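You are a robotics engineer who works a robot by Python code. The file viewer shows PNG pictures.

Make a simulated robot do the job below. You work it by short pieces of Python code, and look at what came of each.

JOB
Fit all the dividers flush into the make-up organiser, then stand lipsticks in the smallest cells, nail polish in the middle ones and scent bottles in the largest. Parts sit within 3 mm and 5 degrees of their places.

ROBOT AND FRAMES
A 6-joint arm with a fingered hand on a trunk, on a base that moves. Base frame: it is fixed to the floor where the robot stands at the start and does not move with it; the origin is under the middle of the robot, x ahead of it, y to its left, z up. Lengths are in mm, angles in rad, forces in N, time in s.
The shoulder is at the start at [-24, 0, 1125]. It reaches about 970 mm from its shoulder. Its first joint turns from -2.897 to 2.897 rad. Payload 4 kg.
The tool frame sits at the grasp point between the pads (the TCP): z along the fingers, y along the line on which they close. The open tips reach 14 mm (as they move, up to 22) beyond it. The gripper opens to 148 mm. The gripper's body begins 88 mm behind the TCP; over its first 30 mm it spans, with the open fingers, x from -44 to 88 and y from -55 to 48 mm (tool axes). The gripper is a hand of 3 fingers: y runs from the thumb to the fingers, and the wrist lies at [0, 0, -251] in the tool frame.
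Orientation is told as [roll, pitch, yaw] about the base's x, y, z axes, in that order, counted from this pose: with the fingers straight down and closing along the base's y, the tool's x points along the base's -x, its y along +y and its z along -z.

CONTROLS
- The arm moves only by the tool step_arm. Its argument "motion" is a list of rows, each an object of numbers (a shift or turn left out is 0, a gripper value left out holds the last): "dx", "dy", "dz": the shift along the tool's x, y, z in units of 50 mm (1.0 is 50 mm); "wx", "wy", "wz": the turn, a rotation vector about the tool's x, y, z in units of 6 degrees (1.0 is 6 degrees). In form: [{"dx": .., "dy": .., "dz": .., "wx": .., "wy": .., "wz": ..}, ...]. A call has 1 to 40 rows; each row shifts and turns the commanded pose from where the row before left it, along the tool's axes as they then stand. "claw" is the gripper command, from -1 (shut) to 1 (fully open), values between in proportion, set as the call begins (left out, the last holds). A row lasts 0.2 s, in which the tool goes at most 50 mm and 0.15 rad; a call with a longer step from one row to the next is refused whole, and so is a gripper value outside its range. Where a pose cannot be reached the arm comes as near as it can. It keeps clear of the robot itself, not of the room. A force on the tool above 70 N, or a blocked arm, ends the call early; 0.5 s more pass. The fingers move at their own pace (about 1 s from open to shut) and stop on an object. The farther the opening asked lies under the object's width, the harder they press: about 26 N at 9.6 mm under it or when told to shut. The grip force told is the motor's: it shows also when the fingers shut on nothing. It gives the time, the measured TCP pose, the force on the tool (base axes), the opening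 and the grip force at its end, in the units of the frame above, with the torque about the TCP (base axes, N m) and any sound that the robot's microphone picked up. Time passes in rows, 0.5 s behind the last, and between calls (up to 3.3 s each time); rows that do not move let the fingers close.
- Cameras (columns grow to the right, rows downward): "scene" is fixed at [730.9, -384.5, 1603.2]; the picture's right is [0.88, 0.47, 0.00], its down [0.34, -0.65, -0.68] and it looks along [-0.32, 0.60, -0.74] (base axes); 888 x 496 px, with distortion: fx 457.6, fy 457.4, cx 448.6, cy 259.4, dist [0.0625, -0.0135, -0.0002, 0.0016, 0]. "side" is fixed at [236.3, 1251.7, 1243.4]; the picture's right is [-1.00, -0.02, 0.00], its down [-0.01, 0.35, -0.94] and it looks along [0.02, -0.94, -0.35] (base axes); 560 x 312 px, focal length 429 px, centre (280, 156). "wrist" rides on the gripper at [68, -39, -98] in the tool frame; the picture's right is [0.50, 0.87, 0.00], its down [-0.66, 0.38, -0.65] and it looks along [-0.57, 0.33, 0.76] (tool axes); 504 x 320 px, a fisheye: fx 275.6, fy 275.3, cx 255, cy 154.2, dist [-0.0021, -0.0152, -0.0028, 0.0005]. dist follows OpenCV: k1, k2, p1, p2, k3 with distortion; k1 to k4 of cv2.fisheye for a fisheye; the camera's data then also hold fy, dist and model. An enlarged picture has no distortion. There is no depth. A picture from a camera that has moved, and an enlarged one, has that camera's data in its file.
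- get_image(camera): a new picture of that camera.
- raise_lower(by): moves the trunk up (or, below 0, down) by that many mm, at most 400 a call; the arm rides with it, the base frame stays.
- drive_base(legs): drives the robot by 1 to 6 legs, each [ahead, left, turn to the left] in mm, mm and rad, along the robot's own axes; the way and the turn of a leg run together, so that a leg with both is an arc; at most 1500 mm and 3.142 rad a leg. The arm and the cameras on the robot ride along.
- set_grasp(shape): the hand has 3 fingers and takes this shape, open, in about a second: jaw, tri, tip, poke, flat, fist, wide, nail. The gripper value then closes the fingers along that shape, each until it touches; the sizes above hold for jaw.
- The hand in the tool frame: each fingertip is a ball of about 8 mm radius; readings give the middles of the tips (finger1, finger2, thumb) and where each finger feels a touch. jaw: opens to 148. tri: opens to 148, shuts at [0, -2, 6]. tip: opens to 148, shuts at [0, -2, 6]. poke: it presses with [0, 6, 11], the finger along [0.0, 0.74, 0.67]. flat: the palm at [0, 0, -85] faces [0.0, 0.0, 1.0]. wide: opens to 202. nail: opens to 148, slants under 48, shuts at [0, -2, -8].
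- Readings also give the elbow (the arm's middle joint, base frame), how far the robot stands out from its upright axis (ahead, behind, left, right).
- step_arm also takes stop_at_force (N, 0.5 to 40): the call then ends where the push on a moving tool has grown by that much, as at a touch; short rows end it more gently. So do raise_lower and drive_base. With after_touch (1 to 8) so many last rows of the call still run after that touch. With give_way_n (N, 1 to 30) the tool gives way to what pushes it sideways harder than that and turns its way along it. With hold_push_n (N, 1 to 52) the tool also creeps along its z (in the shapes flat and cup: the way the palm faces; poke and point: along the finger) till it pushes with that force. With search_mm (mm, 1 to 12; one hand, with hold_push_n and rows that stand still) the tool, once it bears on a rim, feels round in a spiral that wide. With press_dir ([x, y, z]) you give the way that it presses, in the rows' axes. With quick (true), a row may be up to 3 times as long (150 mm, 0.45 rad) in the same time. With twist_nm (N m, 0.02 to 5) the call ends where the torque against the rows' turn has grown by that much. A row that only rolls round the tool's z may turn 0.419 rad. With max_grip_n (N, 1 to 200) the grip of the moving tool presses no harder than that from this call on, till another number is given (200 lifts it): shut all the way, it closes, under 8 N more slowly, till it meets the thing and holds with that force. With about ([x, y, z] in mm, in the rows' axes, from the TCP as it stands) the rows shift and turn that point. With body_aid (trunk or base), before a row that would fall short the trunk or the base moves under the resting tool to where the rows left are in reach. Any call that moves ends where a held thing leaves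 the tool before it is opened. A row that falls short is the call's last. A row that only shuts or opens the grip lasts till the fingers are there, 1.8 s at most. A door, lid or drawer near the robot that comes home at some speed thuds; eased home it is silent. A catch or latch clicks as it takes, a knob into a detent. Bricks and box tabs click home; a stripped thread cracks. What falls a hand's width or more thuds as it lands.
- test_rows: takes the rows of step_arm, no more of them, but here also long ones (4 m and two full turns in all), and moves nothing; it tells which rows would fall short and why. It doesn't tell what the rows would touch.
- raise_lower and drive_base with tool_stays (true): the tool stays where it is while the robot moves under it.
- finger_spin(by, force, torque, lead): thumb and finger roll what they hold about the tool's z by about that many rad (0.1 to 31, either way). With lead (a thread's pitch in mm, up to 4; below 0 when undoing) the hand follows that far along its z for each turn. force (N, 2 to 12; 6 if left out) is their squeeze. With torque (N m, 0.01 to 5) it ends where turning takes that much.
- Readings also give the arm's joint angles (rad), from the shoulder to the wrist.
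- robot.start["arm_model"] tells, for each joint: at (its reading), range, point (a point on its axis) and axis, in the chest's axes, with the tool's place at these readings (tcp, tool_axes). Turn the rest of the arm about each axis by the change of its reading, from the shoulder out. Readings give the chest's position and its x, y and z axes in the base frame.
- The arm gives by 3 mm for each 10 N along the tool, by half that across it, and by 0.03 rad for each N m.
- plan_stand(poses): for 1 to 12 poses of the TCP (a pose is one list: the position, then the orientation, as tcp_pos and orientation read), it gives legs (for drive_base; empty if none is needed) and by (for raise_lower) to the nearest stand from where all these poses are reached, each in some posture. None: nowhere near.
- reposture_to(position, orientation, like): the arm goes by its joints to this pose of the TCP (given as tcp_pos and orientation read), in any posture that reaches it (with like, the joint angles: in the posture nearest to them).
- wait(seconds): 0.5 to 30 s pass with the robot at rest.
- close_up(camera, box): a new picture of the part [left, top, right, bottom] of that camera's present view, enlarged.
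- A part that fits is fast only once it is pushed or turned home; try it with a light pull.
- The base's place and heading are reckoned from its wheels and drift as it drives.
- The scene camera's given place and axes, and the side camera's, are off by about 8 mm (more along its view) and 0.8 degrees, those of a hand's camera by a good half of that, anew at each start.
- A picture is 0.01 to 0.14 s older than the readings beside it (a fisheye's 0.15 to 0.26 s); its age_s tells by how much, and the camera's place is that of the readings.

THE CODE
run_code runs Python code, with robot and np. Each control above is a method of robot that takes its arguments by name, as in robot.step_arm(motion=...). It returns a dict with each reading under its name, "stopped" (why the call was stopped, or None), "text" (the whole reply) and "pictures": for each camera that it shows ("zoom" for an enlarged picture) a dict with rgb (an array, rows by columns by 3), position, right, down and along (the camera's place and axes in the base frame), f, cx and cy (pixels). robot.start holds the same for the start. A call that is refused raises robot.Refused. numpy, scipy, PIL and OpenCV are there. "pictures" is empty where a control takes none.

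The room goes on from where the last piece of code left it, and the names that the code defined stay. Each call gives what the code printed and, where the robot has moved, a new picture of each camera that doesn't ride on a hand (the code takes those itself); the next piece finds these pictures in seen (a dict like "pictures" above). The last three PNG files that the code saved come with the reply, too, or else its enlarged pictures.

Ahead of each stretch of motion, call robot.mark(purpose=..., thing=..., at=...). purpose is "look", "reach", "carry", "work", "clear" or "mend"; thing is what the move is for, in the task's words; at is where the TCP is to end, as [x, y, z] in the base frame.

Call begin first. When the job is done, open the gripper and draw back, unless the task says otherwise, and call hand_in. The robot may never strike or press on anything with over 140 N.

Request:
begin()

```text
The code runs in /workdir/runs/start0.
t: 0.0
tcp_pos: [0.5, 691.0, 1014.0]
orientation: [0.0, 0.0, -0.001]
contact_force: [0.0, 0.5, -0.8]
moment: [-0.01, 0.01, -0.03]
width: 148.1
gripper_force: 0.1
shape: jaw
fingertips: [[71.2, 41.0, 5.6], [-71.4, 41.5, 6.2], [0.1, -81.8, 5.7]]
joint angles: [-1.562, 1.051, 0.0, 0.667, -0.134, 1.424, 0.01]
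elbow: [1.4, 342.6, 1277.6]
trunk travel left (down, up): [-275.0, 42.0]
robot x, y, heading: [-1.4, -3.9, -0.0]
stands out: [260.0, 278.0, 744.0, 260.0]
chest position: [-55.5, -0.6, 1129.0]
chest axes: [[0.9912, 0.0, -0.1322], [0.0, 1.0, 0.0], [0.1322, 0.0, 0.9912]]
at 0 s; pictures: scene, side
```

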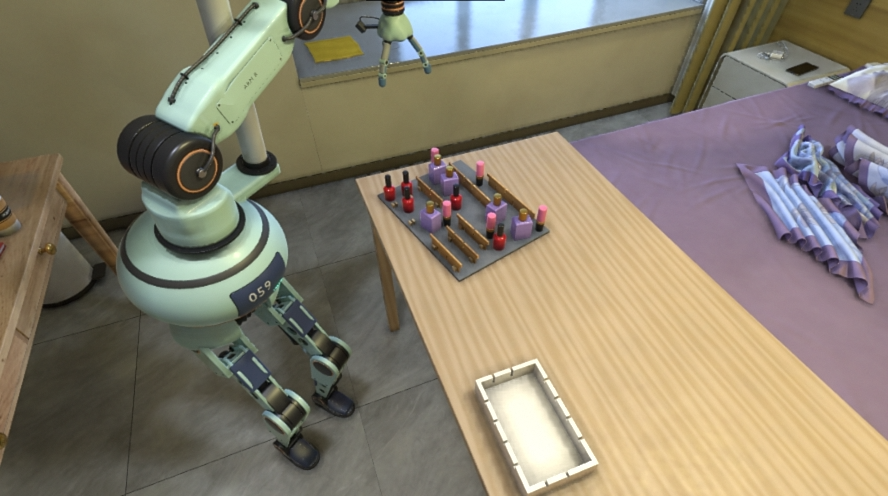

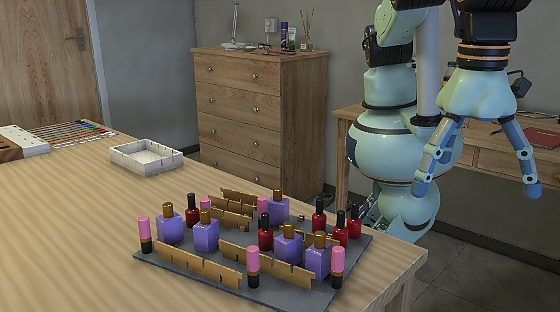

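```python
import numpy as np, json
from PIL import Image
print(robot.start.keys())
print(robot.start['text'])
print(robot.start['arm_model'])
for k,v in robot.start['pictures'].items():
    print(k,{a:b for a,b in v.items() if a!='rgb'})
z=robot.close_up(camera='scene',box=[365,135,565,290])
print(z['text'])
z=robot.close_up(camera='scene',box=[450,345,630,496])
z=robot.close_up(camera='side',box=[120,170,390,312])
```

```text
dict_keys(['stopped', 'text', 't', 'tcp_pos', 'orientation', 'contact_force', 'moment', 'width', 'gripper_force', 'shape', 'fingertips', 'joint angles', 'elbow', 'trunk travel left (down, up)', 'robot x, y, heading', 'stands out', 'chest position', 'chest axes', 'pictures', 'arm_model'])
t: 0.0
tcp_pos: [0.5, 691.0, 1014.0]
orientation: [0.0, 0.0, -0.001]
contact_force: [0.0, 0.5, -0.8]
moment: [-0.01, 0.01, -0.03]
width: 148.1
gripper_force: 0.1
shape: jaw
fingertips: [[71.2, 41.0, 5.6], [-71.4, 41.5, 6.2], [0.1, -81.8, 5.7]]
joint angles: [-1.562, 1.051, 0.0, 0.667, -0.134, 1.424, 0.01]
elbow: [1.4, 342.6, 1277.6]
trunk travel left (down, up): [-275.0, 42.0]
robot x, y, heading: [-1.4, -3.9, -0.0]
stands out: [260.0, 278.0, 744.0, 260.0]
chest position: [-55.5, -0.6, 1129.0]
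chest axes: [[0.9912, 0.0, -0.1322], [0.0, 1.0, 0.0], [0.1322, 0.0, 0.9912]]
{'at': [-1.56172, 1.05034, 0.0, 0.66637, -0.13404, 1.42489, 0.01047], 'range': [[-2.86234, 2.86234], [-1.46608, 2.05949], [0.0, 0.0], [0.03491, 2.56563], [-2.86234, 2.86234], [-2.00713, 2.00713], [-3.00197, 3.00197]], 'point': [[30.0, 0.0, -167.5], [30.0, 0.0, 0.0], [30.9, 97.5, 55.8], [33.1, 343.7, 153.2], [34.2, 458.7, 174.7], [36.3, 691.2, 140.6], [45.5, 691.2, 71.2]], 'axis': [[0.0, 0.0, -1.0], [-1.0, 0.0091, 0.0], [0.0, 0.0, 0.0], [-1.0, 0.0091, 0.0], [0.009, 0.9893, -0.1454], [-0.9912, -0.0105, -0.1323], [0.1323, 0.0001, -0.9912]], 'slides': [False, False, False, False, False, False, False], 'tcp': [69.4, 691.2, -107.9], 'tool_axes': [[-0.9912, 0.0001, -0.1323], [0.0001, 1.0, 0.0001], [0.1323, 0.0001, -0.9912]]}
scene {'position': array([ 730.9, -384.5, 1603.2]), 'right': array([0.8842, 0.467 , 0.    ]), 'down': array([ 0.3439, -0.6512, -0.6765]), 'along': array([-0.3159,  0.5982, -0.7364]), 'f': 457.6, 'cx': 448.6, 'cy': 259.4, 'fy': 457.4, 'dist': array([ 0.0625, -0.0135, -0.0002,  0.0016,  0.    ]), 'model': 'radial', 'age_s': 0.037}
wrist {'position': array([ -67.7,  653.2, 1111.9]), 'right': array([-5.005e-01,  8.658e-01,  5.000e-04]), 'down': array([0.6559, 0.3788, 0.6529]), 'along': array([ 0.5651,  0.3271, -0.7574]), 'f': 275.6, 'cx': 255.0, 'cy': 154.2, 'fy': 275.3, 'dist': array([-0.0021, -0.0152, -0.0028,  0.0005]), 'model': 'fisheye', 'age_s': 0.213}
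side {'position': array([ 236.3, 1251.7, 1243.4]), 'right': array([-0.9998, -0.0222,  0.    ]), 'down': array([-0.0077,  0.3452, -0.9385]), 'along': array([ 0.0209, -0.9383, -0.3453]), 'f': 428.6, 'cx': 280.0, 'cy': 156.0, 'age_s': 0.034}
3.23 times; it has an f, cx and cy of its own
at 0 s; pictures: 002_zoom.png, 003_zoom.png, 004_zoom.png
```

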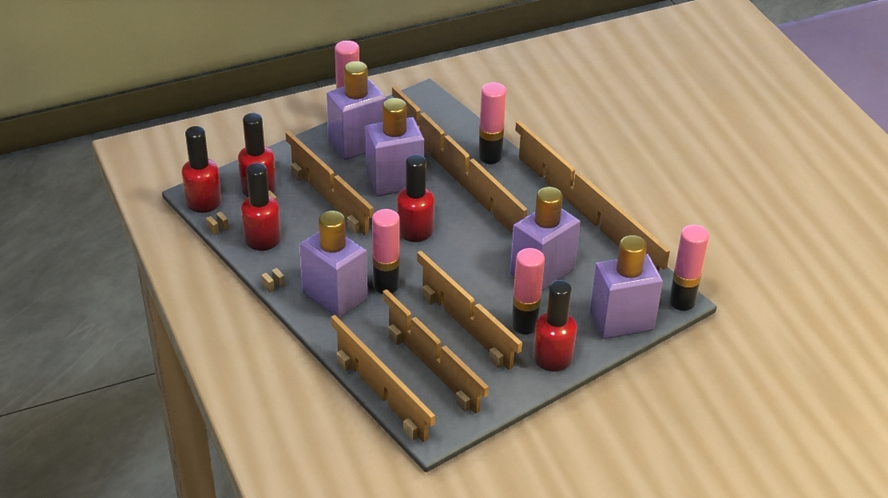

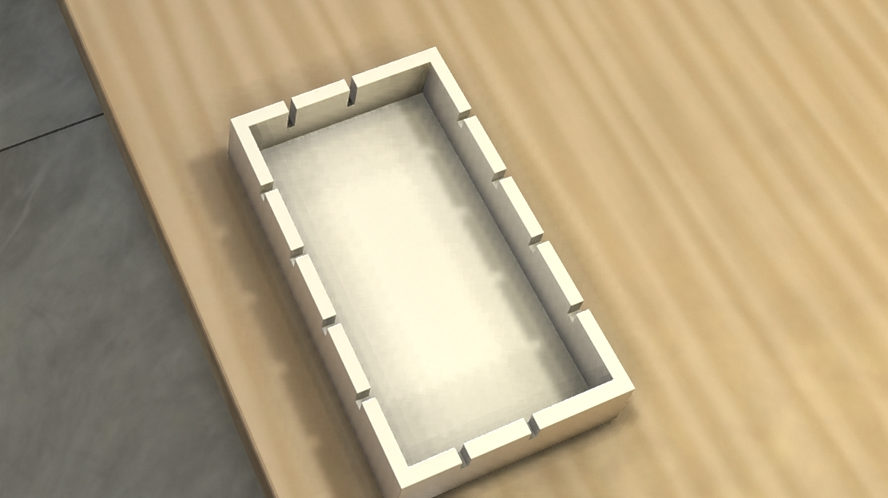

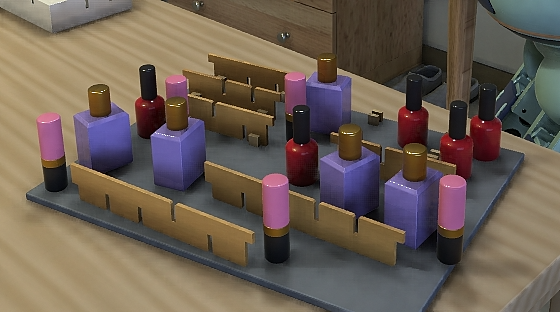

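```python
def cu(cam,box,name=None):
    z=robot.close_up(camera=cam,box=box)
    p=z['pictures']['zoom']
    if name: Image.fromarray(p['rgb']).save(name)
    return p
Z1=cu('scene',[420,210,510,285])
Z2=cu('scene',[440,150,560,245])
Z3=cu('scene',[370,145,480,235])
print({a:b for a,b in Z1.items() if a!='rgb'},Z1['rgb'].shape)
```

```text
{'position': array([ 730.9, -384.5, 1603.2]), 'right': array([0.8842, 0.467 , 0.    ]), 'down': array([ 0.3439, -0.6512, -0.6765]), 'along': array([-0.3159,  0.5982, -0.7364]), 'f': 3041.2, 'cx': 335.5, 'cy': 327.9, 'age_s': 0.037} (498, 888, 3)
at 0 s; pictures: 005_zoom.png, 006_zoom.png, 007_zoom.png
```

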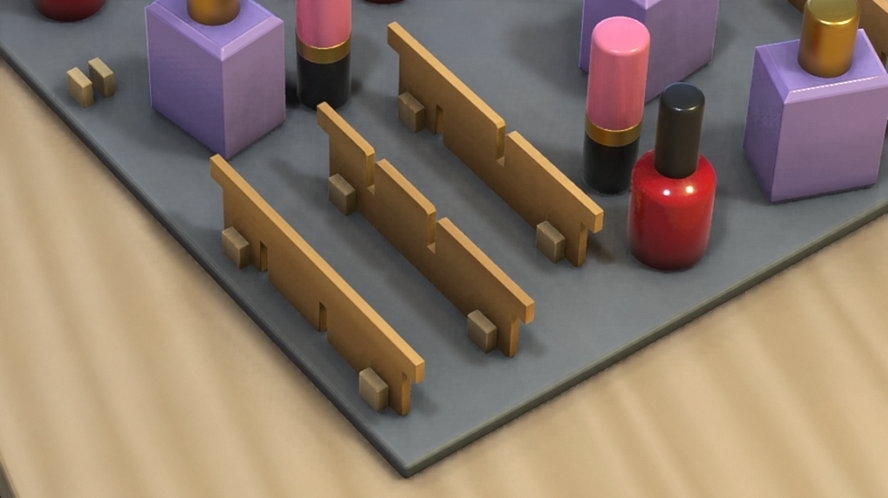

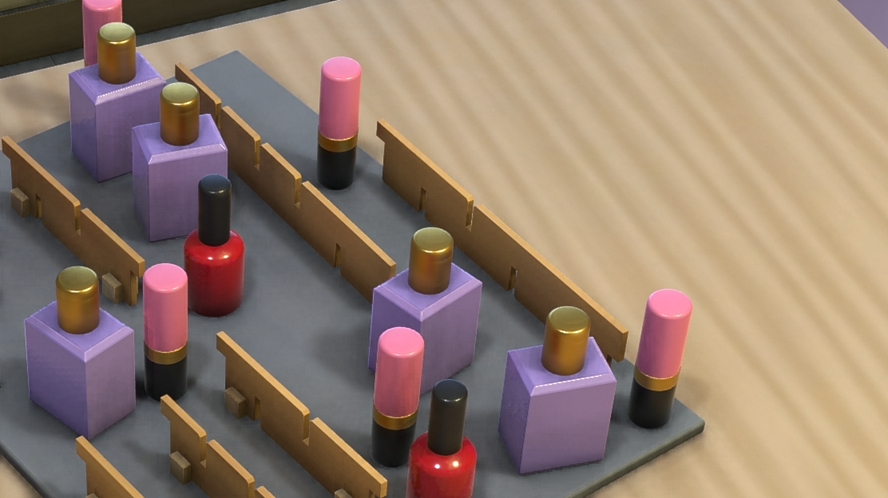

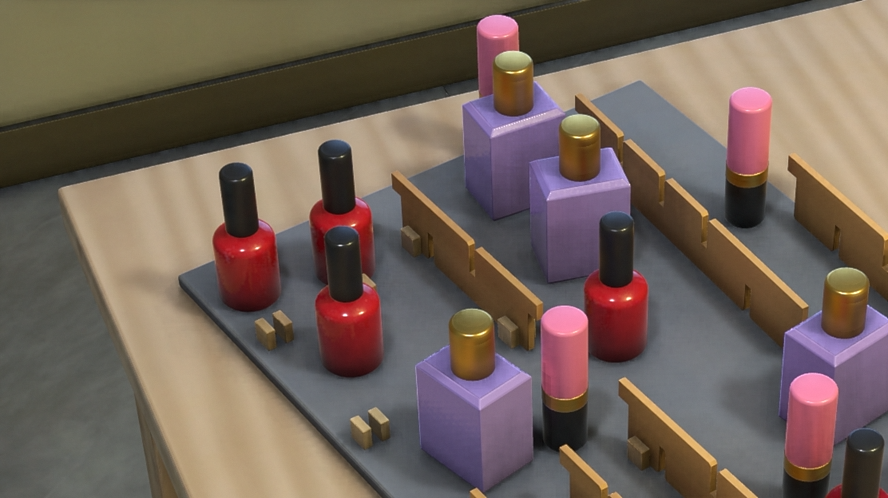

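```python
S1=cu('side',[145,230,255,300])
S2=cu('side',[210,228,325,300])
S3=cu('side',[195,180,285,240])
```

```text
at 0 s; pictures: 008_zoom.png, 009_zoom.png, 010_zoom.png
```

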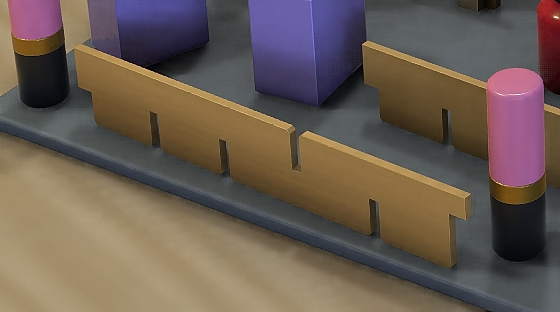

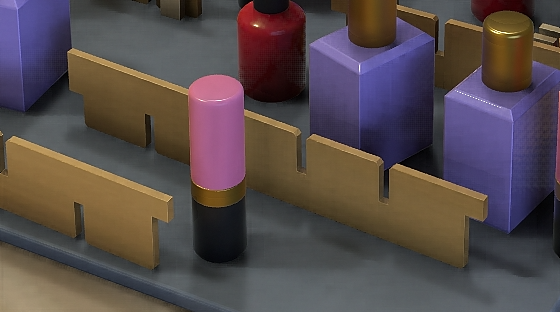

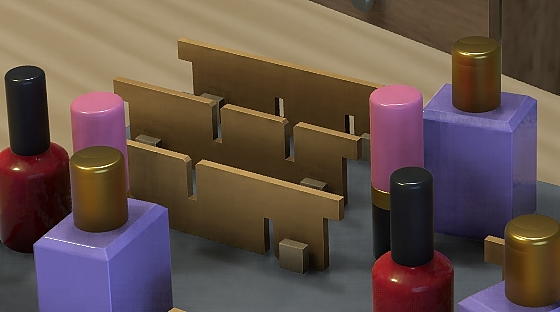

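```python
import cv2
def camR(p): return np.array([p['right'],p['down'],p['along']],float)
def Kmat(p): return np.array([[p['f'],0,p['cx']],[0,p.get('fy',p['f']),p['cy']],[0,0,1]],float)
def ray(p,uv):
    uv=np.array(uv,float).reshape(-1,1,2)
    m=p.get('model')
    if m=='fisheye': n=cv2.fisheye.undistortPoints(uv,Kmat(p),np.array(p['dist'],float))
    elif m=='radial': n=cv2.undistortPoints(uv,Kmat(p),np.array(p['dist'],float))
    else: n=cv2.undistortPoints(uv,Kmat(p),None)
    n=n.reshape(-1,2); d=np.c_[n,np.ones(len(n))]@camR(p)
    d/=np.linalg.norm(d,axis=1)[:,None]
    return d.squeeze()
def onz(p,uv,z):
    d=np.atleast_2d(ray(p,uv)); o=np.array(p['position'],float)
    return (o+d*((z-o[2])/d[:,2])[:,None]).squeeze()
def tri(obs):
    A=np.zeros((3,3));b=np.zeros(3);L=[]
    for p,uv in obs:
        d=ray(p,uv);o=np.array(p['position'],float);M=np.eye(3)-np.outer(d,d);A+=M;b+=M@o;L.append((M,o))
    X=np.linalg.solve(A,b)
    return X,[round(float(np.linalg.norm(M@(X-o))),1) for M,o in L]
np.set_printoptions(precision=1,suppress=True,linewidth=160)
w=robot.get_image(camera='wrist')['pictures']['wrist']
W0=w
Image.fromarray(w['rgb']).resize((1512,960),Image.LANCZOS).save('w.png')
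# LA ends (top), LB ends
print(tri([(Z2,(381,121)),(S1,(468,195))]))
print(tri([(Z2,(626,329)),(S1,(78,46))]))
print(tri([(Z2,(179,65)),(S2,(485,197))]))
print('lip',tri([(Z2,(341,66)),(S1,(517,78))]))
print('S1',tri([(Z1,(418,364)),(S3,(180,40))]))
print('S3',tri([(Z1,(392,25)),(S3,(341,198))]))
```

```text
(array([320.6, 626.3, 793.5]), [4.8, 4.8])
(array([503.4, 523.1, 796. ]), [3.9, 3.9])
(array([195.3, 623.2, 792.6]), [6.0, 6.0])
lip (array([302. , 608.8, 835.2]), [4.9, 4.9])
S1 (array([412.7, 270.2, 794.4]), [5.4, 5.4])
S3 (array([321.4, 427.8, 794.3]), [5.6, 5.6])
at 0 s; pictures: w.png
```

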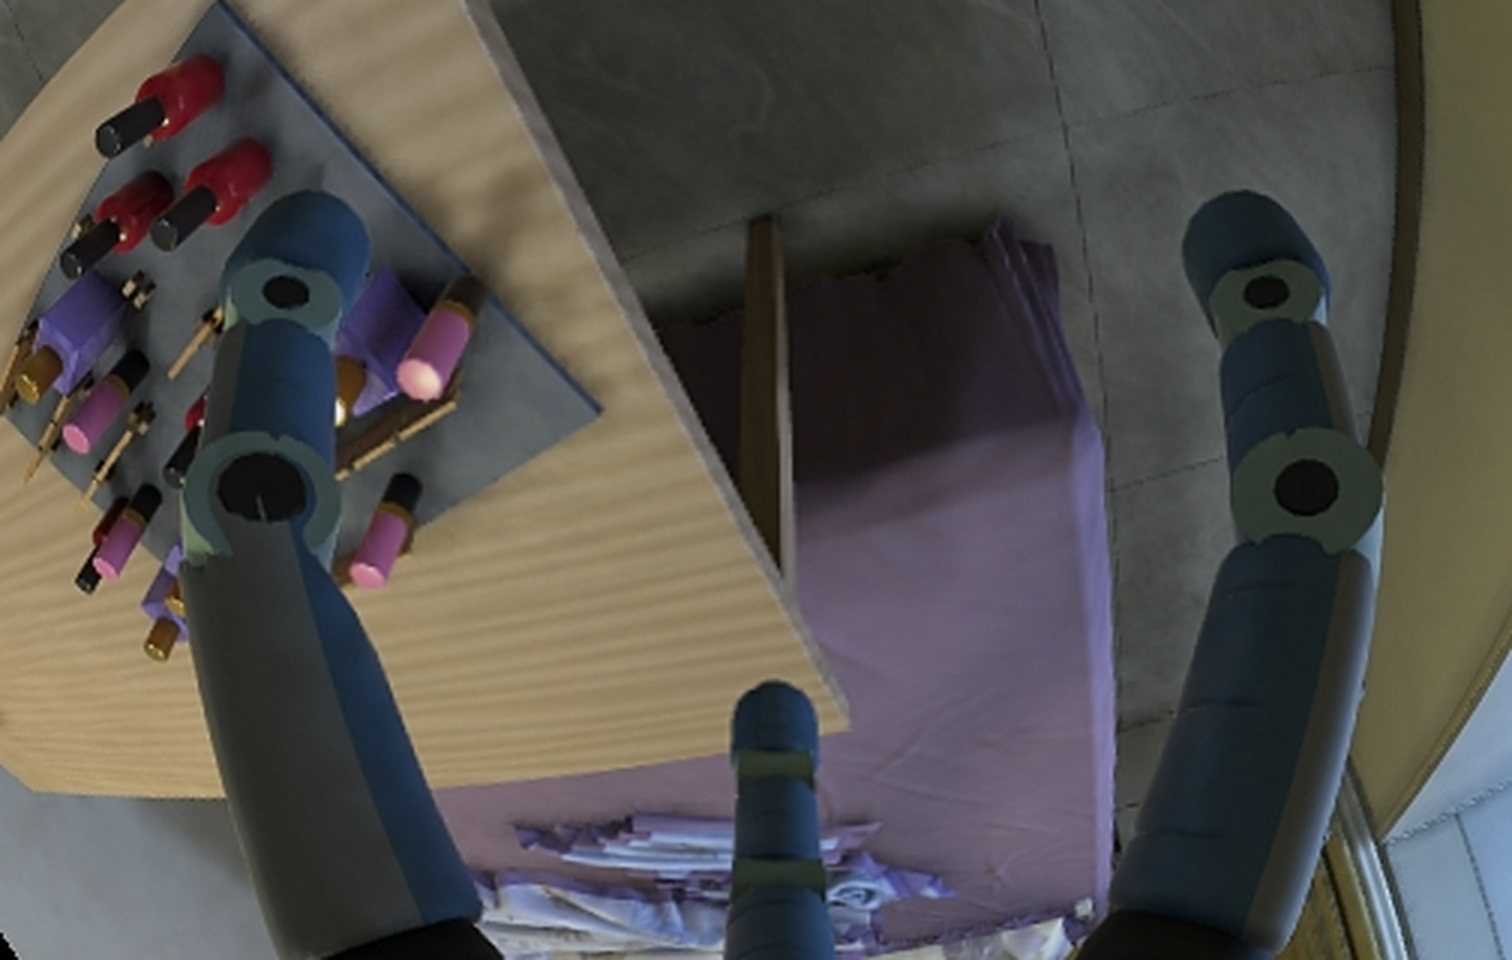

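```python
O1=cu('scene',[465,352,565,432])
O2=cu('scene',[490,416,610,496])
SO=cu('side',[100,132,193,184])
```

```text
at 0 s; pictures: 012_zoom.png, 013_zoom.png, 014_zoom.png
```

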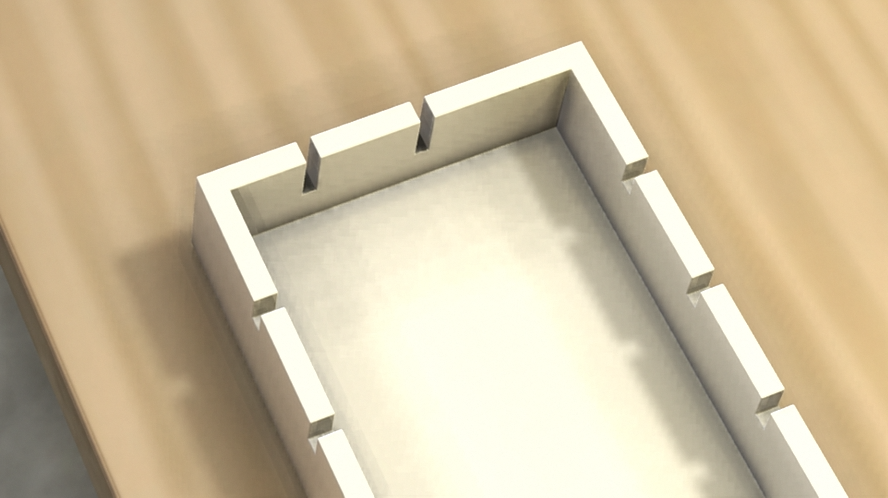

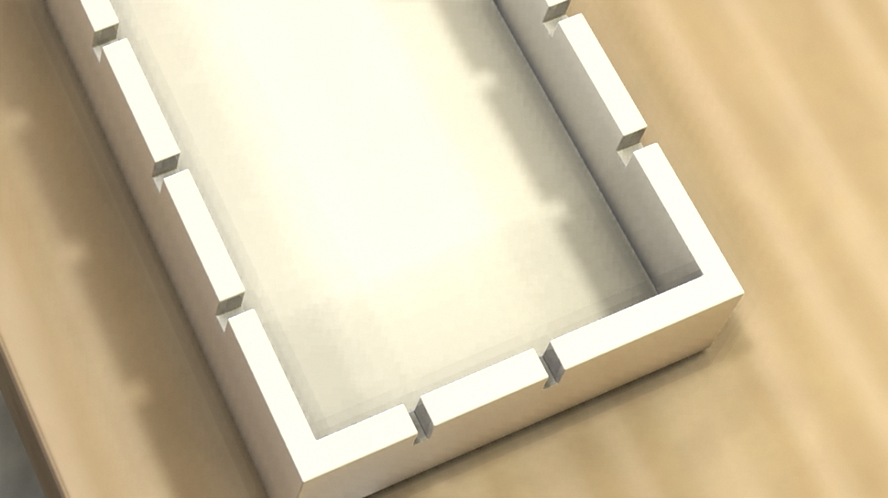

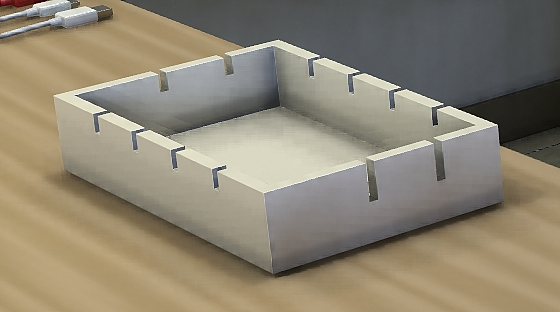

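```python
c=[tri([(O1,(197,177)),(SO,(498,125))]),tri([(O1,(581,41)),(SO,(264,193))]),tri([(O2,(743,292)),(SO,(54,95))]),tri([(O2,(303,482)),(SO,(279,40))])]
for a in c: print(a)
zt=797
A=onz(O1,(197,177),zt);B=onz(O1,(581,41),zt);C=onz(O2,(743,292),zt);D=onz(O2,(303,482),zt)
print(A,B,C,D)
print(np.linalg.norm(A-B),np.linalg.norm(C-D),np.linalg.norm(A-D),np.linalg.norm(B-C))
ul=((D-A)+(C-B));ul/=np.linalg.norm(ul);us=np.cross([0,0,1],ul);print(np.degrees(np.arctan2(ul[1],ul[0])),us*100)
ctr=(A+B+C+D)/4;print(ctr)
def loc(p,uv,z=zt):
    X=onz(p,uv,z)-ctr;return np.array([X@ul,X@us])
for nm,p,pts in [('inner',O1,[(231,190),(571,69)]),('inner',O2,[(316,439),(703,274)]),('end+',O1,[(297,142),(311,137),(410,102),(424,96)]),('end-',O2,[(404,404),(420,397),(533,349),(550,342)]),
  ('near',O1,[(252,303),(260,316),(309,424),(317,437)]),('near',O2,[(153,163),(163,178),(218,303),(228,319)]),('far',O1,[(648,157),(656,170),(714,270),(722,284),(784,390),(793,404)]),('far',O2,[(647,126),(657,143)])]:
    print(nm,[loc(p,q) for q in pts])
# dividers
zd=794
def dl(p,pts,z=zd):
    X=onz(p,pts,z);d=X[-1]-X[0];L=np.linalg.norm(d);d/=L
    print(X[0],X[-1],round(L,1),round(np.degrees(np.arctan2(d[1],d[0])),1),(X-X[0])@d)
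dl(Z1,[(215,156),(419,365)])
dl(Z1,[(322,103),(371,151),(382,160),(433,209),(443,219),(530,305)])
dl(Z1,[(392,24),(501,123),(512,132),(599,211)])
dl(Z3,[(396,173),(472,240),(480,248),(539,302)])
dl(Z2,[(380,121),(470,197),(478,204),(625,329)])
dl(Z2,[(179,65),(219,101),(225,107),(257,138),(263,144),(298,176),(305,183),(393,265)])
```

```text
(array([570.4,  15.3, 795.4]), [6.7, 6.7])
(array([659. , 113.9, 796.4]), [6.0, 6.0])
(array([817.2, -26.2, 797.3]), [6.7, 6.7])
(array([ 729.1, -125.1,  795.8]), [7.4, 7.4])
[577.3  16.2 797. ] [664.6 115.8 797. ] [823.5 -23.2 797. ] [ 736.1 -123.1  797. ]
132.49037893890875 132.6980969724722 211.24246618347698 211.04989945800293
-41.20019791654723 [65.9 75.2 -0. ]
[700.4  -3.6 797. ]
inner [array([-97.9, -58.3]), array([-97.7,  58.5])]
inner [array([ 97.5, -58.4]), array([97.7, 58.9])]
end+ [array([-105.5,  -32.7]), array([-105.5,  -27.9]), array([-105.4,    6. ]), array([-105.7,   11. ])]
end- [array([ 98.1, -32.7]), array([ 98.1, -28. ]), array([98.2,  6. ]), array([98.2, 11.1])]
near [array([-62.2, -67.1]), array([-57.6, -66.6]), array([-22.5, -66.8]), array([-18.2, -66.3])]
near [array([ 17.4, -67. ]), array([ 22.1, -66.2]), array([ 57.6, -66.9]), array([ 62.3, -66.3])]
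far [array([-62.2,  66.1]), array([-57.4,  66.3]), array([-22.3,  66.2]), array([-17.5,  66.2]), array([17.6, 66.3]), array([22.2, 66.5])]
far [array([57.5, 66.5]), array([62.6, 66.5])]
[301.6 330.1 794. ] [418.6 270.9 794. ] 131.1 -26.9 [  0.  131.1]
[323.9 375.1 794. ] [441.1 315.9 794. ] 131.3 -26.8 [  0.   32.6  39.   71.4  77.8 131.3]
[327.  428.5 794. ] [443.3 371.5 794. ] 129.5 -26.1 [  0.   70.4  76.8 129.5]
[150.5 516.2 794. ] [265.  460.1 794. ] 127.5 -26.1 [  0.   68.4  76.  127.5]
[325.4 625.6 794. ] [506.  526.6 794. ] 206.0 -28.7 [  0.   79.8  86.8 206. ]
[203.1 619.9 794. ] [382.2 517.3 794. ] 206.4 -29.8 [  0.   40.4  46.8  79.7  85.9 119.2 126.2 206.4]
at 0 s; pictures: none, as the robot has not moved
```

```python
sc=robot.start['pictures']['scene']; sd=robot.start['pictures']['side']
print('nail top',tri([(Z1,(682,93)),(S3,(24,72))]))
print('scent top',tri([(Z3,(472,319)),(S3,(476,42))]))
print('lip top',tri([(Z1,(620,29)),(S3,(97,99))]))
print('tray corner',tri([(Z2,(703,423)),(S1,(0,95))]))
E=onz(sc,[(357,180),(420,333),(487,496),(557,132),(888,441)],757);print(E)
e=E[2]-E[0];e/=np.linalg.norm(e);n=np.cross([0,0,1],e);print(e*100,n*100,E[0]@n, np.degrees(np.arctan2(e[1],e[0])))
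items={}
for k,(p,uv,z) in dict(L1=(Z1,(620,29),835),L2=(Z2,(668,301),835),L3=(Z2,(341,66),835),L4=(Z2,(165,275),835),L5=(Z3,(497,24),835),
   N1=(Z1,(682,93),833),N2=(Z3,(617,220),833),N3=(Z3,(342,234),833),N4=(Z3,(335,148),833),N5=(Z3,(236,171),833),
   B1=(Z2,(567,317),833),B2=(Z2,(432,238),833),B3=(Z3,(472,319),833),B4=(Z3,(580,123),833),B5=(Z3,(514,60),833)).items():
    items[k]=onz(p,uv,z);print(k,items[k],round(items[k]@e),round(items[k]@n))
print(ctr@e,ctr@n)
```

```text
nail top (array([456.4, 399. , 838.4]), [4.4, 4.4])
scent top (array([266.3, 383. , 845.1]), [6.0, 6.0])
lip top (array([421.1, 422.1, 837.1]), [4.5, 4.5])
tray corner (array([550.1, 510.5, 762.2]), [7.5, 7.5])
[[ -22.9  459.3  757. ]
 [ 414.6   80.5  757. ]
 [ 677.6 -145.8  757. ]
 [ 417.8  981.9  757. ]
 [1260.3  279.1  757. ]]
[ 75.7 -65.4   0. ] [65.4 75.7 -0. ] 332.5747658271305 -40.81656679400662
L1 [424.7 425.  835. ] 44 599
L2 [528.6 509.3 835. ] 67 731
L3 [307.2 608.9 835. ] -165 662
L4 [304.4 412.7 835. ] -39 511
L5 [161.9 605.3 835. ] -273 564
N1 [458.8 405.5 833. ] 82 607
N2 [291.7 490.7 833. ] -100 562
N3 [179.8 419.5 833. ] -138 435
N4 [141.3 476.1 833. ] -204 453
N5 [107.9 437.3 833. ] -204 401
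B1 [489.  477.8 833. ] 58 681
B2 [407.7 501.8 833. ] -19 646
B3 [265.7 394.2 833. ] -57 472
B4 [239.6 551.4 833. ] -179 574
B5 [184.  583.6 833. ] -242 562
532.3935995475816 455.087525331635
at 0 s; pictures: none, as the robot has not moved
```

```python
P=[[529,509,815],[529,509,930],[307,609,815],[307,609,930],[162,605,815],[790,-28,810],[790,-28,920],[415,576,785],[108,437,815],[700,0,790]]
r=robot.plan_stand(poses=[p+[0,0,-0.5] for p in P]);print(r['text'])
P=[[545,528,815],[545,528,930],[315,630,815],[315,630,930],[155,625,815],[815,-32,810],[815,-32,920],[415,576,785],[108,437,815],[700,0,790]]
r=robot.plan_stand(poses=[p+[0,0,-0.5] for p in P]);print(r['text'])
a=cu('side',[320,0,560,260]);b=cu('scene',[90,0,450,480])
```

```text
legs: [[300.0, 75.0, 0.0], [0.0, 0.0, 0.524]]
by: 0.0
legs: [[300.0, 75.0, 0.0], [0.0, 0.0, 0.524]]
by: 0.0
at 0 s; pictures: scene, side, 017_zoom.png, 018_zoom.png
```

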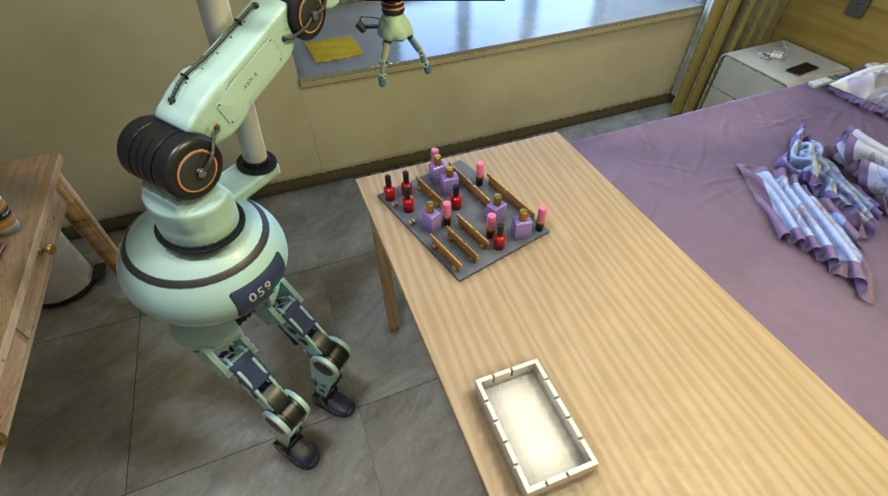

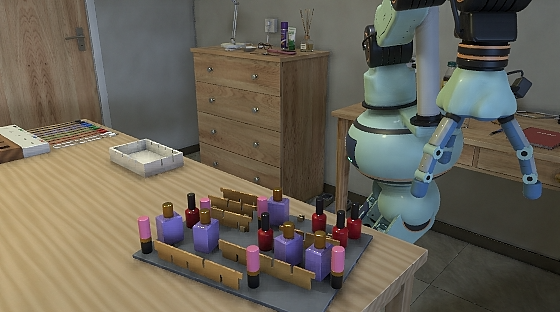

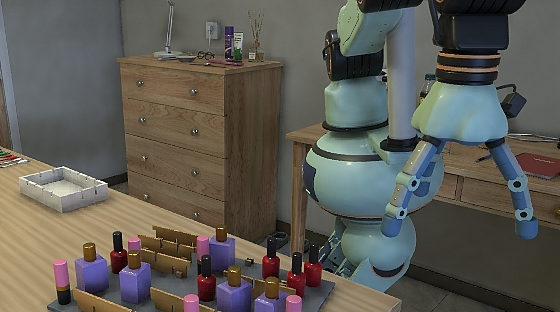

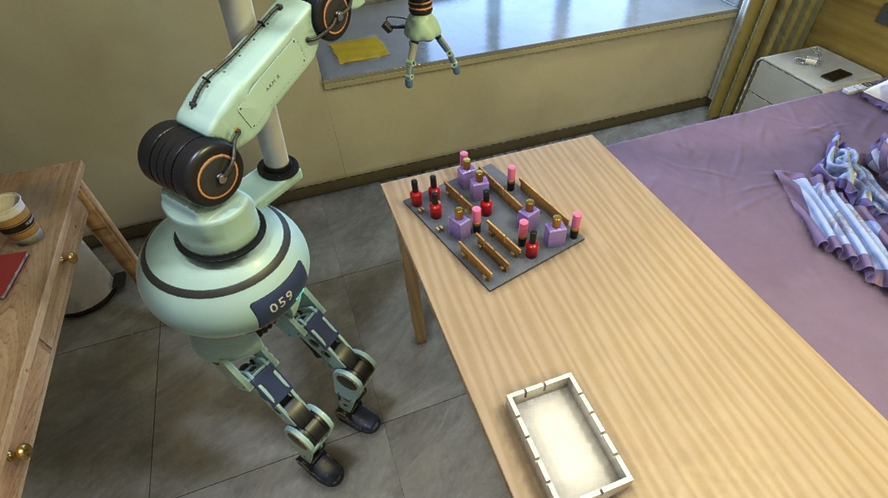

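```python
print('body centre',tri([(sc,(203,257)),(sd,(405,148))]))
print('left edge',onz(sc,(118,257),800),onz(sc,(288,245),800))
print('mast foot',tri([(sc,(258,163)),(sd,(428,119))]))
print('plate',tri([(sc,(262,291)),(sd,(350,152))]))
print('feet',onz(sc,(305,462),0),onz(sc,(343,410),0),'table leg',onz(sc,(394,329),0))
print('knee',tri([(sc,(328,362)),(sd,(365,222))]))
sh=np.array([200-24,-15,0])
for k,v in items.items(): print(k,round(np.linalg.norm((v-sh)[:2])),round(np.degrees(np.arctan2(*(v-sh)[1::-1]))),end='; ')
print(np.array([200,-15,0])@n, np.array([200,-15,0])@e)
```

```text
body centre (array([-119.5,   -1.3,  811. ]), [0.8, 0.8])
left edge [-300.5  -86.3  800. ] [ 17.6 127.1 800. ]
mast foot (array([-103. ,  211.7,  954.5]), [9.2, 9.2])
plate (array([ 50.9,  -5.8, 792.3]), [5.1, 5.1])
feet [  47.8 -120.8    0. ] [50.7 82.2  0. ] table leg [ 25.9 463.1   0. ]
knee (array([ 64.2,  25. , 526.9]), [84.5, 84.5])
L1 505 61; L2 632 56; L3 638 78; L4 447 73; L5 620 91; N1 507 56; N2 519 77; N3 435 89; N4 492 94; N5 457 99; B1 584 58; B2 566 66; B3 419 78; B4 570 84; B5 599 89; 119.37580025735335 161.16580999987707
at 0 s; pictures: none, as the robot has not moved
```

```python
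robot.mark(purpose='reach',thing='dividers on the tray',at=[200,676,1014])
r=robot.drive_base(legs=[[200,-15,0]]);print(r['text'])
LOG=[]
def snap(tag,r,save=True,scale=3):
    w=robot.get_image(camera='wrist');p=w['pictures']['wrist']
    LOG.append(dict(tag=tag,r={k:v for k,v in r.items() if k!='pictures'},w=p))
    if save: Image.fromarray(p['rgb']).resize((504*scale,320*scale),Image.LANCZOS).save('w_%s.png'%tag)
    return p
W1=snap('1',r)
print(robot.get_image(camera='wrist')['text'])
print({a:b for a,b in W1.items() if a!='rgb'})
```

```text
t: 2.1
tcp_pos: [203.3, 677.5, 1012.6]
orientation: [0.0, 0.0, -0.004]
contact_force: [0.0, -0.7, 0.9]
moment: [0.03, -0.03, 0.02]
width: 148.1
gripper_force: 0.0
shape: jaw
fingertips: [[71.2, 41.0, 5.6], [-71.4, 41.5, 6.2], [0.1, -81.8, 5.7]]
joint angles: [-1.562, 1.051, 0.0, 0.667, -0.134, 1.424, 0.01]
elbow: [197.7, 331.9, 1278.9]
trunk travel left (down, up): [-275.0, 42.0]
robot x, y, heading: [198.9, -17.3, -0.002]
stands out: [260.0, 278.0, 744.0, 260.0]
chest position: [144.8, -14.3, 1129.6]
chest axes: [[0.9912, -0.0034, -0.132], [0.0035, 1.0, -0.0001], [0.132, -0.0003, 0.9913]]
taken
{'position': array([ 134.3,  636.3, 1112. ]), 'right': array([-0.5,  0.9,  0. ]), 'down': array([0.7, 0.4, 0.7]), 'along': array([ 0.6,  0.3, -0.8]), 'f': 275.6, 'cx': 255.0, 'cy': 154.2, 'fy': 275.3, 'dist': array([-0., -0., -0.,  0.]), 'model': 'fisheye', 'age_s': 0.203}
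at 2 s; pictures: scene, side, w_1.png
```

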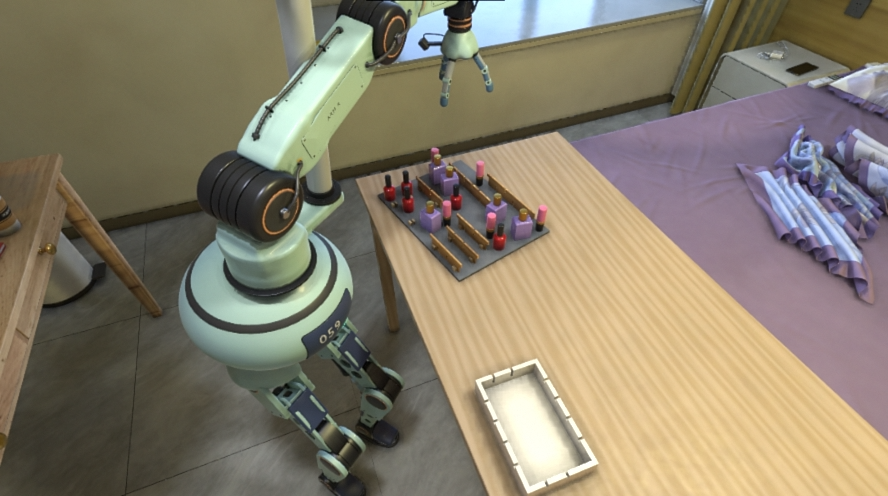

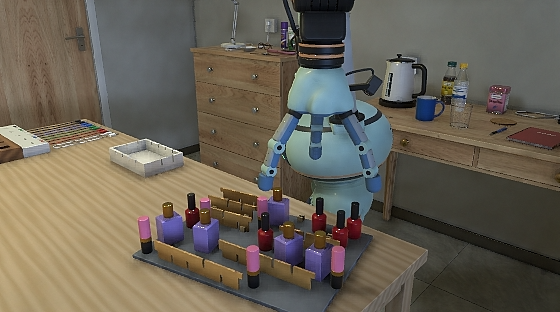

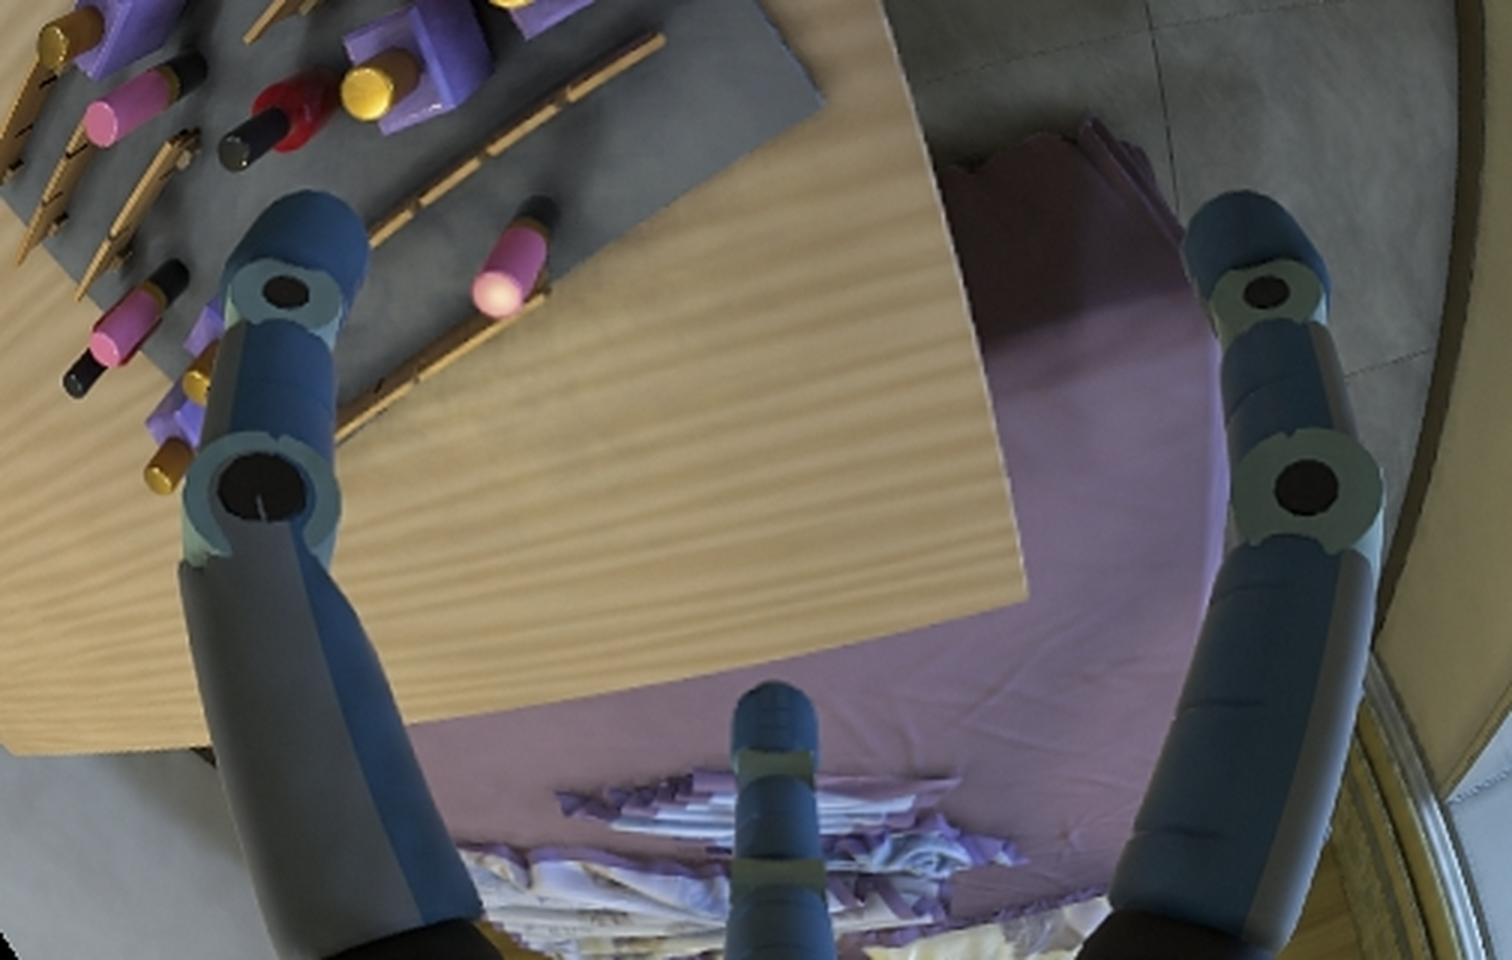

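```python
r=robot.wait(seconds=0.5);print(r['text'])
W1=snap('1b',r,save=False)
np.set_printoptions(precision=2,suppress=True,linewidth=170)
print(W1['position'],camR(W1)*100)
R1=r
H1s=cu('scene',[420,45,510,115]);H1d=cu('side',[245,90,395,200])
```

```text
t: 2.6
tcp_pos: [203.8, 677.4, 1012.8]
orientation: [0.0, 0.0, -0.004]
contact_force: [0.1, 0.2, 0.1]
mean force: [-0.24, -0.12, -0.03]
moment: [0.01, 0.0, 0.0]
width: 148.1
gripper_force: 0.0
shape: jaw
fingertips: [[71.2, 41.0, 5.6], [-71.4, 41.5, 6.2], [0.1, -81.8, 5.7]]
joint angles: [-1.562, 1.051, 0.0, 0.667, -0.134, 1.424, 0.01]
elbow: [197.7, 331.9, 1278.9]
trunk travel left (down, up): [-275.0, 42.0]
robot x, y, heading: [199.2, -17.3, -0.002]
stands out: [260.0, 278.0, 744.0, 260.0]
chest position: [145.3, -14.5, 1129.6]
chest axes: [[0.9912, -0.0034, -0.1322], [0.0034, 1.0, 0.0], [0.1322, -0.0004, 0.9912]]
[ 134.8  636.2 1112.2] [[-49.75  86.75   0.03]
 [ 65.69  37.64  65.33]
 [ 56.65  32.53 -75.71]]
at 3 s; pictures: scene, side, 026_zoom.png, 027_zoom.png
```

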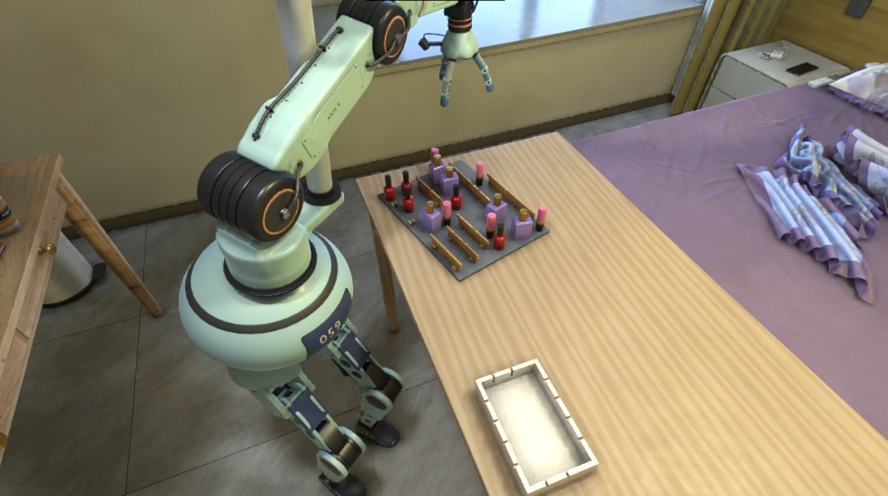

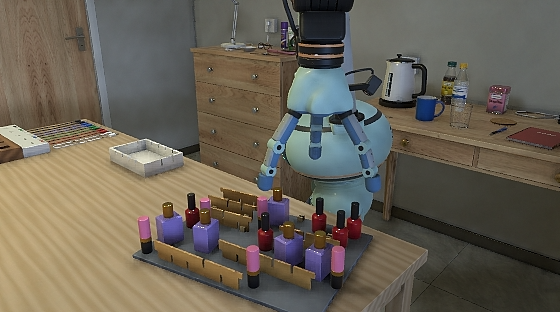

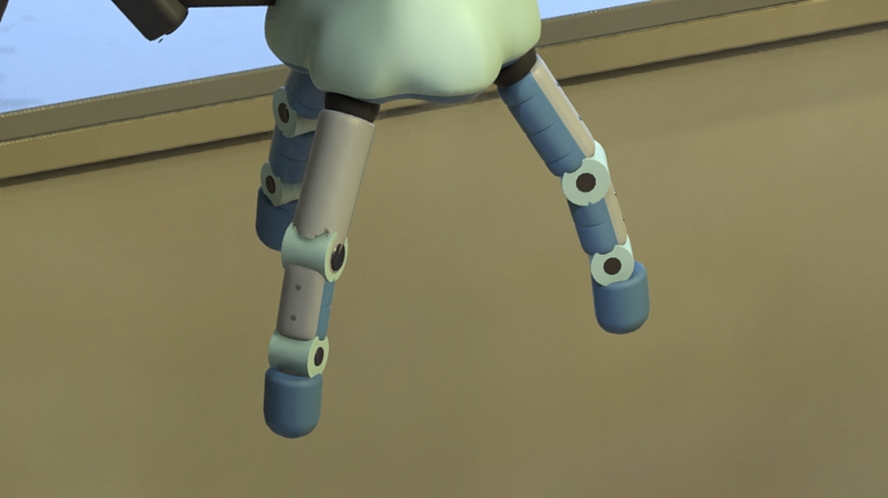

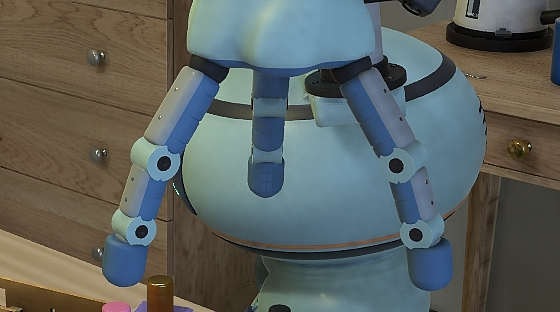

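```python
from scipy.spatial.transform import Rotation as Rot
R0=np.diag([-1.,1,-1])
def Rof(o): return Rot.from_euler('xyz',o).as_matrix()@R0
def Ryaw(deg): return Rof([0,0,np.radians(deg)])
def oof(R): return Rot.from_matrix(R@R0).as_euler('xyz')
class St: pass
S=St(); S.p=np.array(r['tcp_pos'],float); S.R=Rof(r['orientation']); S.r=r
def claw(w): return float(np.clip(w/74.0-1,-1,1))
def mkrows(poses):
    p,R=S.p.copy(),S.R.copy();rows=[]
    for q,Q in poses:
        d=R.T@(q-p)/50; w=Rot.from_matrix(R.T@Q).as_rotvec()/np.radians(6)
        rows.append(dict(dx=float(d[0]),dy=float(d[1]),dz=float(d[2]),wx=float(w[0]),wy=float(w[1]),wz=float(w[2])));p,R=q,Q
    return rows
def plan(wps,Rend=None,v=42,acc=14,blend=30,rot=(0,1),wmax=0.135):
    """smooth path through way points with rounded corners; the turn is spread over the part rot of the way"""
    P=[S.p.copy()]+[np.array(w,float) for w in wps]; pts=[P[0]]
    for i in range(1,len(P)-1):
        a,b=P[i-1]-P[i],P[i+1]-P[i];la,lb=np.linalg.norm(a),np.linalg.norm(b)
        k=min(blend,la*(0.95 if i==1 else .5),lb*(0.95 if i==len(P)-2 else .5))
        for t in np.linspace(0,1,15): pts.append(P[i]+(1-t)**2*a/la*k+t*t*b/lb*k)
    pts.append(P[-1]);pts=np.array(pts)
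    s=np.r_[0,np.cumsum(np.linalg.norm(np.diff(pts,axis=0),axis=1))];L=max(s[-1],1e-6)
    Rend=S.R if Rend is None else Rend
    ya=oof(S.R);yb=oof(Rend);dy=yb-ya;dy[2]=(dy[2]+np.pi)%(2*np.pi)-np.pi
    u=np.linspace(0,1,2001);f=np.clip((u-rot[0])/(rot[1]-rot[0]),0,1);f=0.5*f+0.5*f*f*(3-2*f)
    ss=u*L;vv=np.minimum(v,np.sqrt(2*acc*np.minimum(ss,L-ss))+1.5)
    dt=np.maximum(np.diff(ss)/(0.5*(vv[1:]+vv[:-1])),np.diff(f)*np.linalg.norm(dy)/wmax)
    T=np.r_[0,np.cumsum(dt)];N=max(1,int(np.ceil(T[-1])))
    uu=np.interp(np.arange(1,N+1)/N*T[-1],T,u)
    return [(np.array([np.interp(x*L,s,pts[:,j]) for j in range(3)]),Rof(ya+dy*np.interp(x,u,f))) for x in uu]
def brief(r):
    print('t',r['t'],'tcp',r['tcp_pos'],'ori',r['orientation'],'F',r['contact_force'],'M',r['moment'],'w',r['width'],'gf',r['gripper_force'],'stop',r['stopped'])
    ex=[l for l in r['text'].split('\n') if l.split(':')[0] not in ('t','tcp_pos','orientation','contact_force','moment','width','gripper_force','shape','elbow','trunk travel left (down, up)','robot x, y, heading','stands out','chest axes')]
    print('   ',' | '.join(ex));print('    cmd',S.p,'read-cmd',np.array(r['tcp_pos'])-S.p,'dori',(np.array(r['orientation'])-oof(S.R))*1000)
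HIST=[]
def run(poses,w=None,**kw):
    rows=mkrows(poses)
    if w is not None: kw['claw']=claw(w)
    r=robot.step_arm(motion=rows,**kw)
    S.p,S.R=poses[-1][0].copy(),poses[-1][1].copy();S.r=r
    brief(r);HIST.append((S.p.copy(),S.R.copy(),{k:v for k,v in r.items() if k!='pictures'}))
    if r['stopped']: S.p=np.array(r['tcp_pos'],float)
    return r
ps=plan([[370,352,885]],Ryaw(-27))
print(len(ps),robot.test_rows(motion=mkrows(ps))['text'])
robot.mark(purpose='reach',thing='short divider with both notches up',at=[370,352,885])
r=run(ps,w=30)
W2=snap('2',r);R2=r
```

```text
12 every row is in reach
fingertips at the last pose, as now bent (base frame): [[324.0, 420.0, 879.0], [451.0, 355.0, 879.0], [332.0, 278.0, 879.0]]
t 5.5 tcp [369.2, 349.7, 885.7] ori [0.001, -0.002, -0.467] F [-0.5, 0.0, 0.4] M [0.0, -0.03, 0.0] w 30.1 gf 0.1 stop None
    fingertips: [[18.9, 10.9, 5.6], [-18.7, 11.0, 5.4], [-0.3, -23.2, 6.3]] | joint angles: [-1.093, 0.473, 0.0, 2.142, -0.26, 0.478, 0.215] | joints allow a turn about the tool's z of: [2.793, -3.142] | chest position: [145.3, -14.6, 1129.6]
    cmd [370. 352. 885.] read-cmd [-0.8 -2.3  0.7] dori [ 1.   -2.    4.24]
at 5 s; pictures: scene, side, w_2.png
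```

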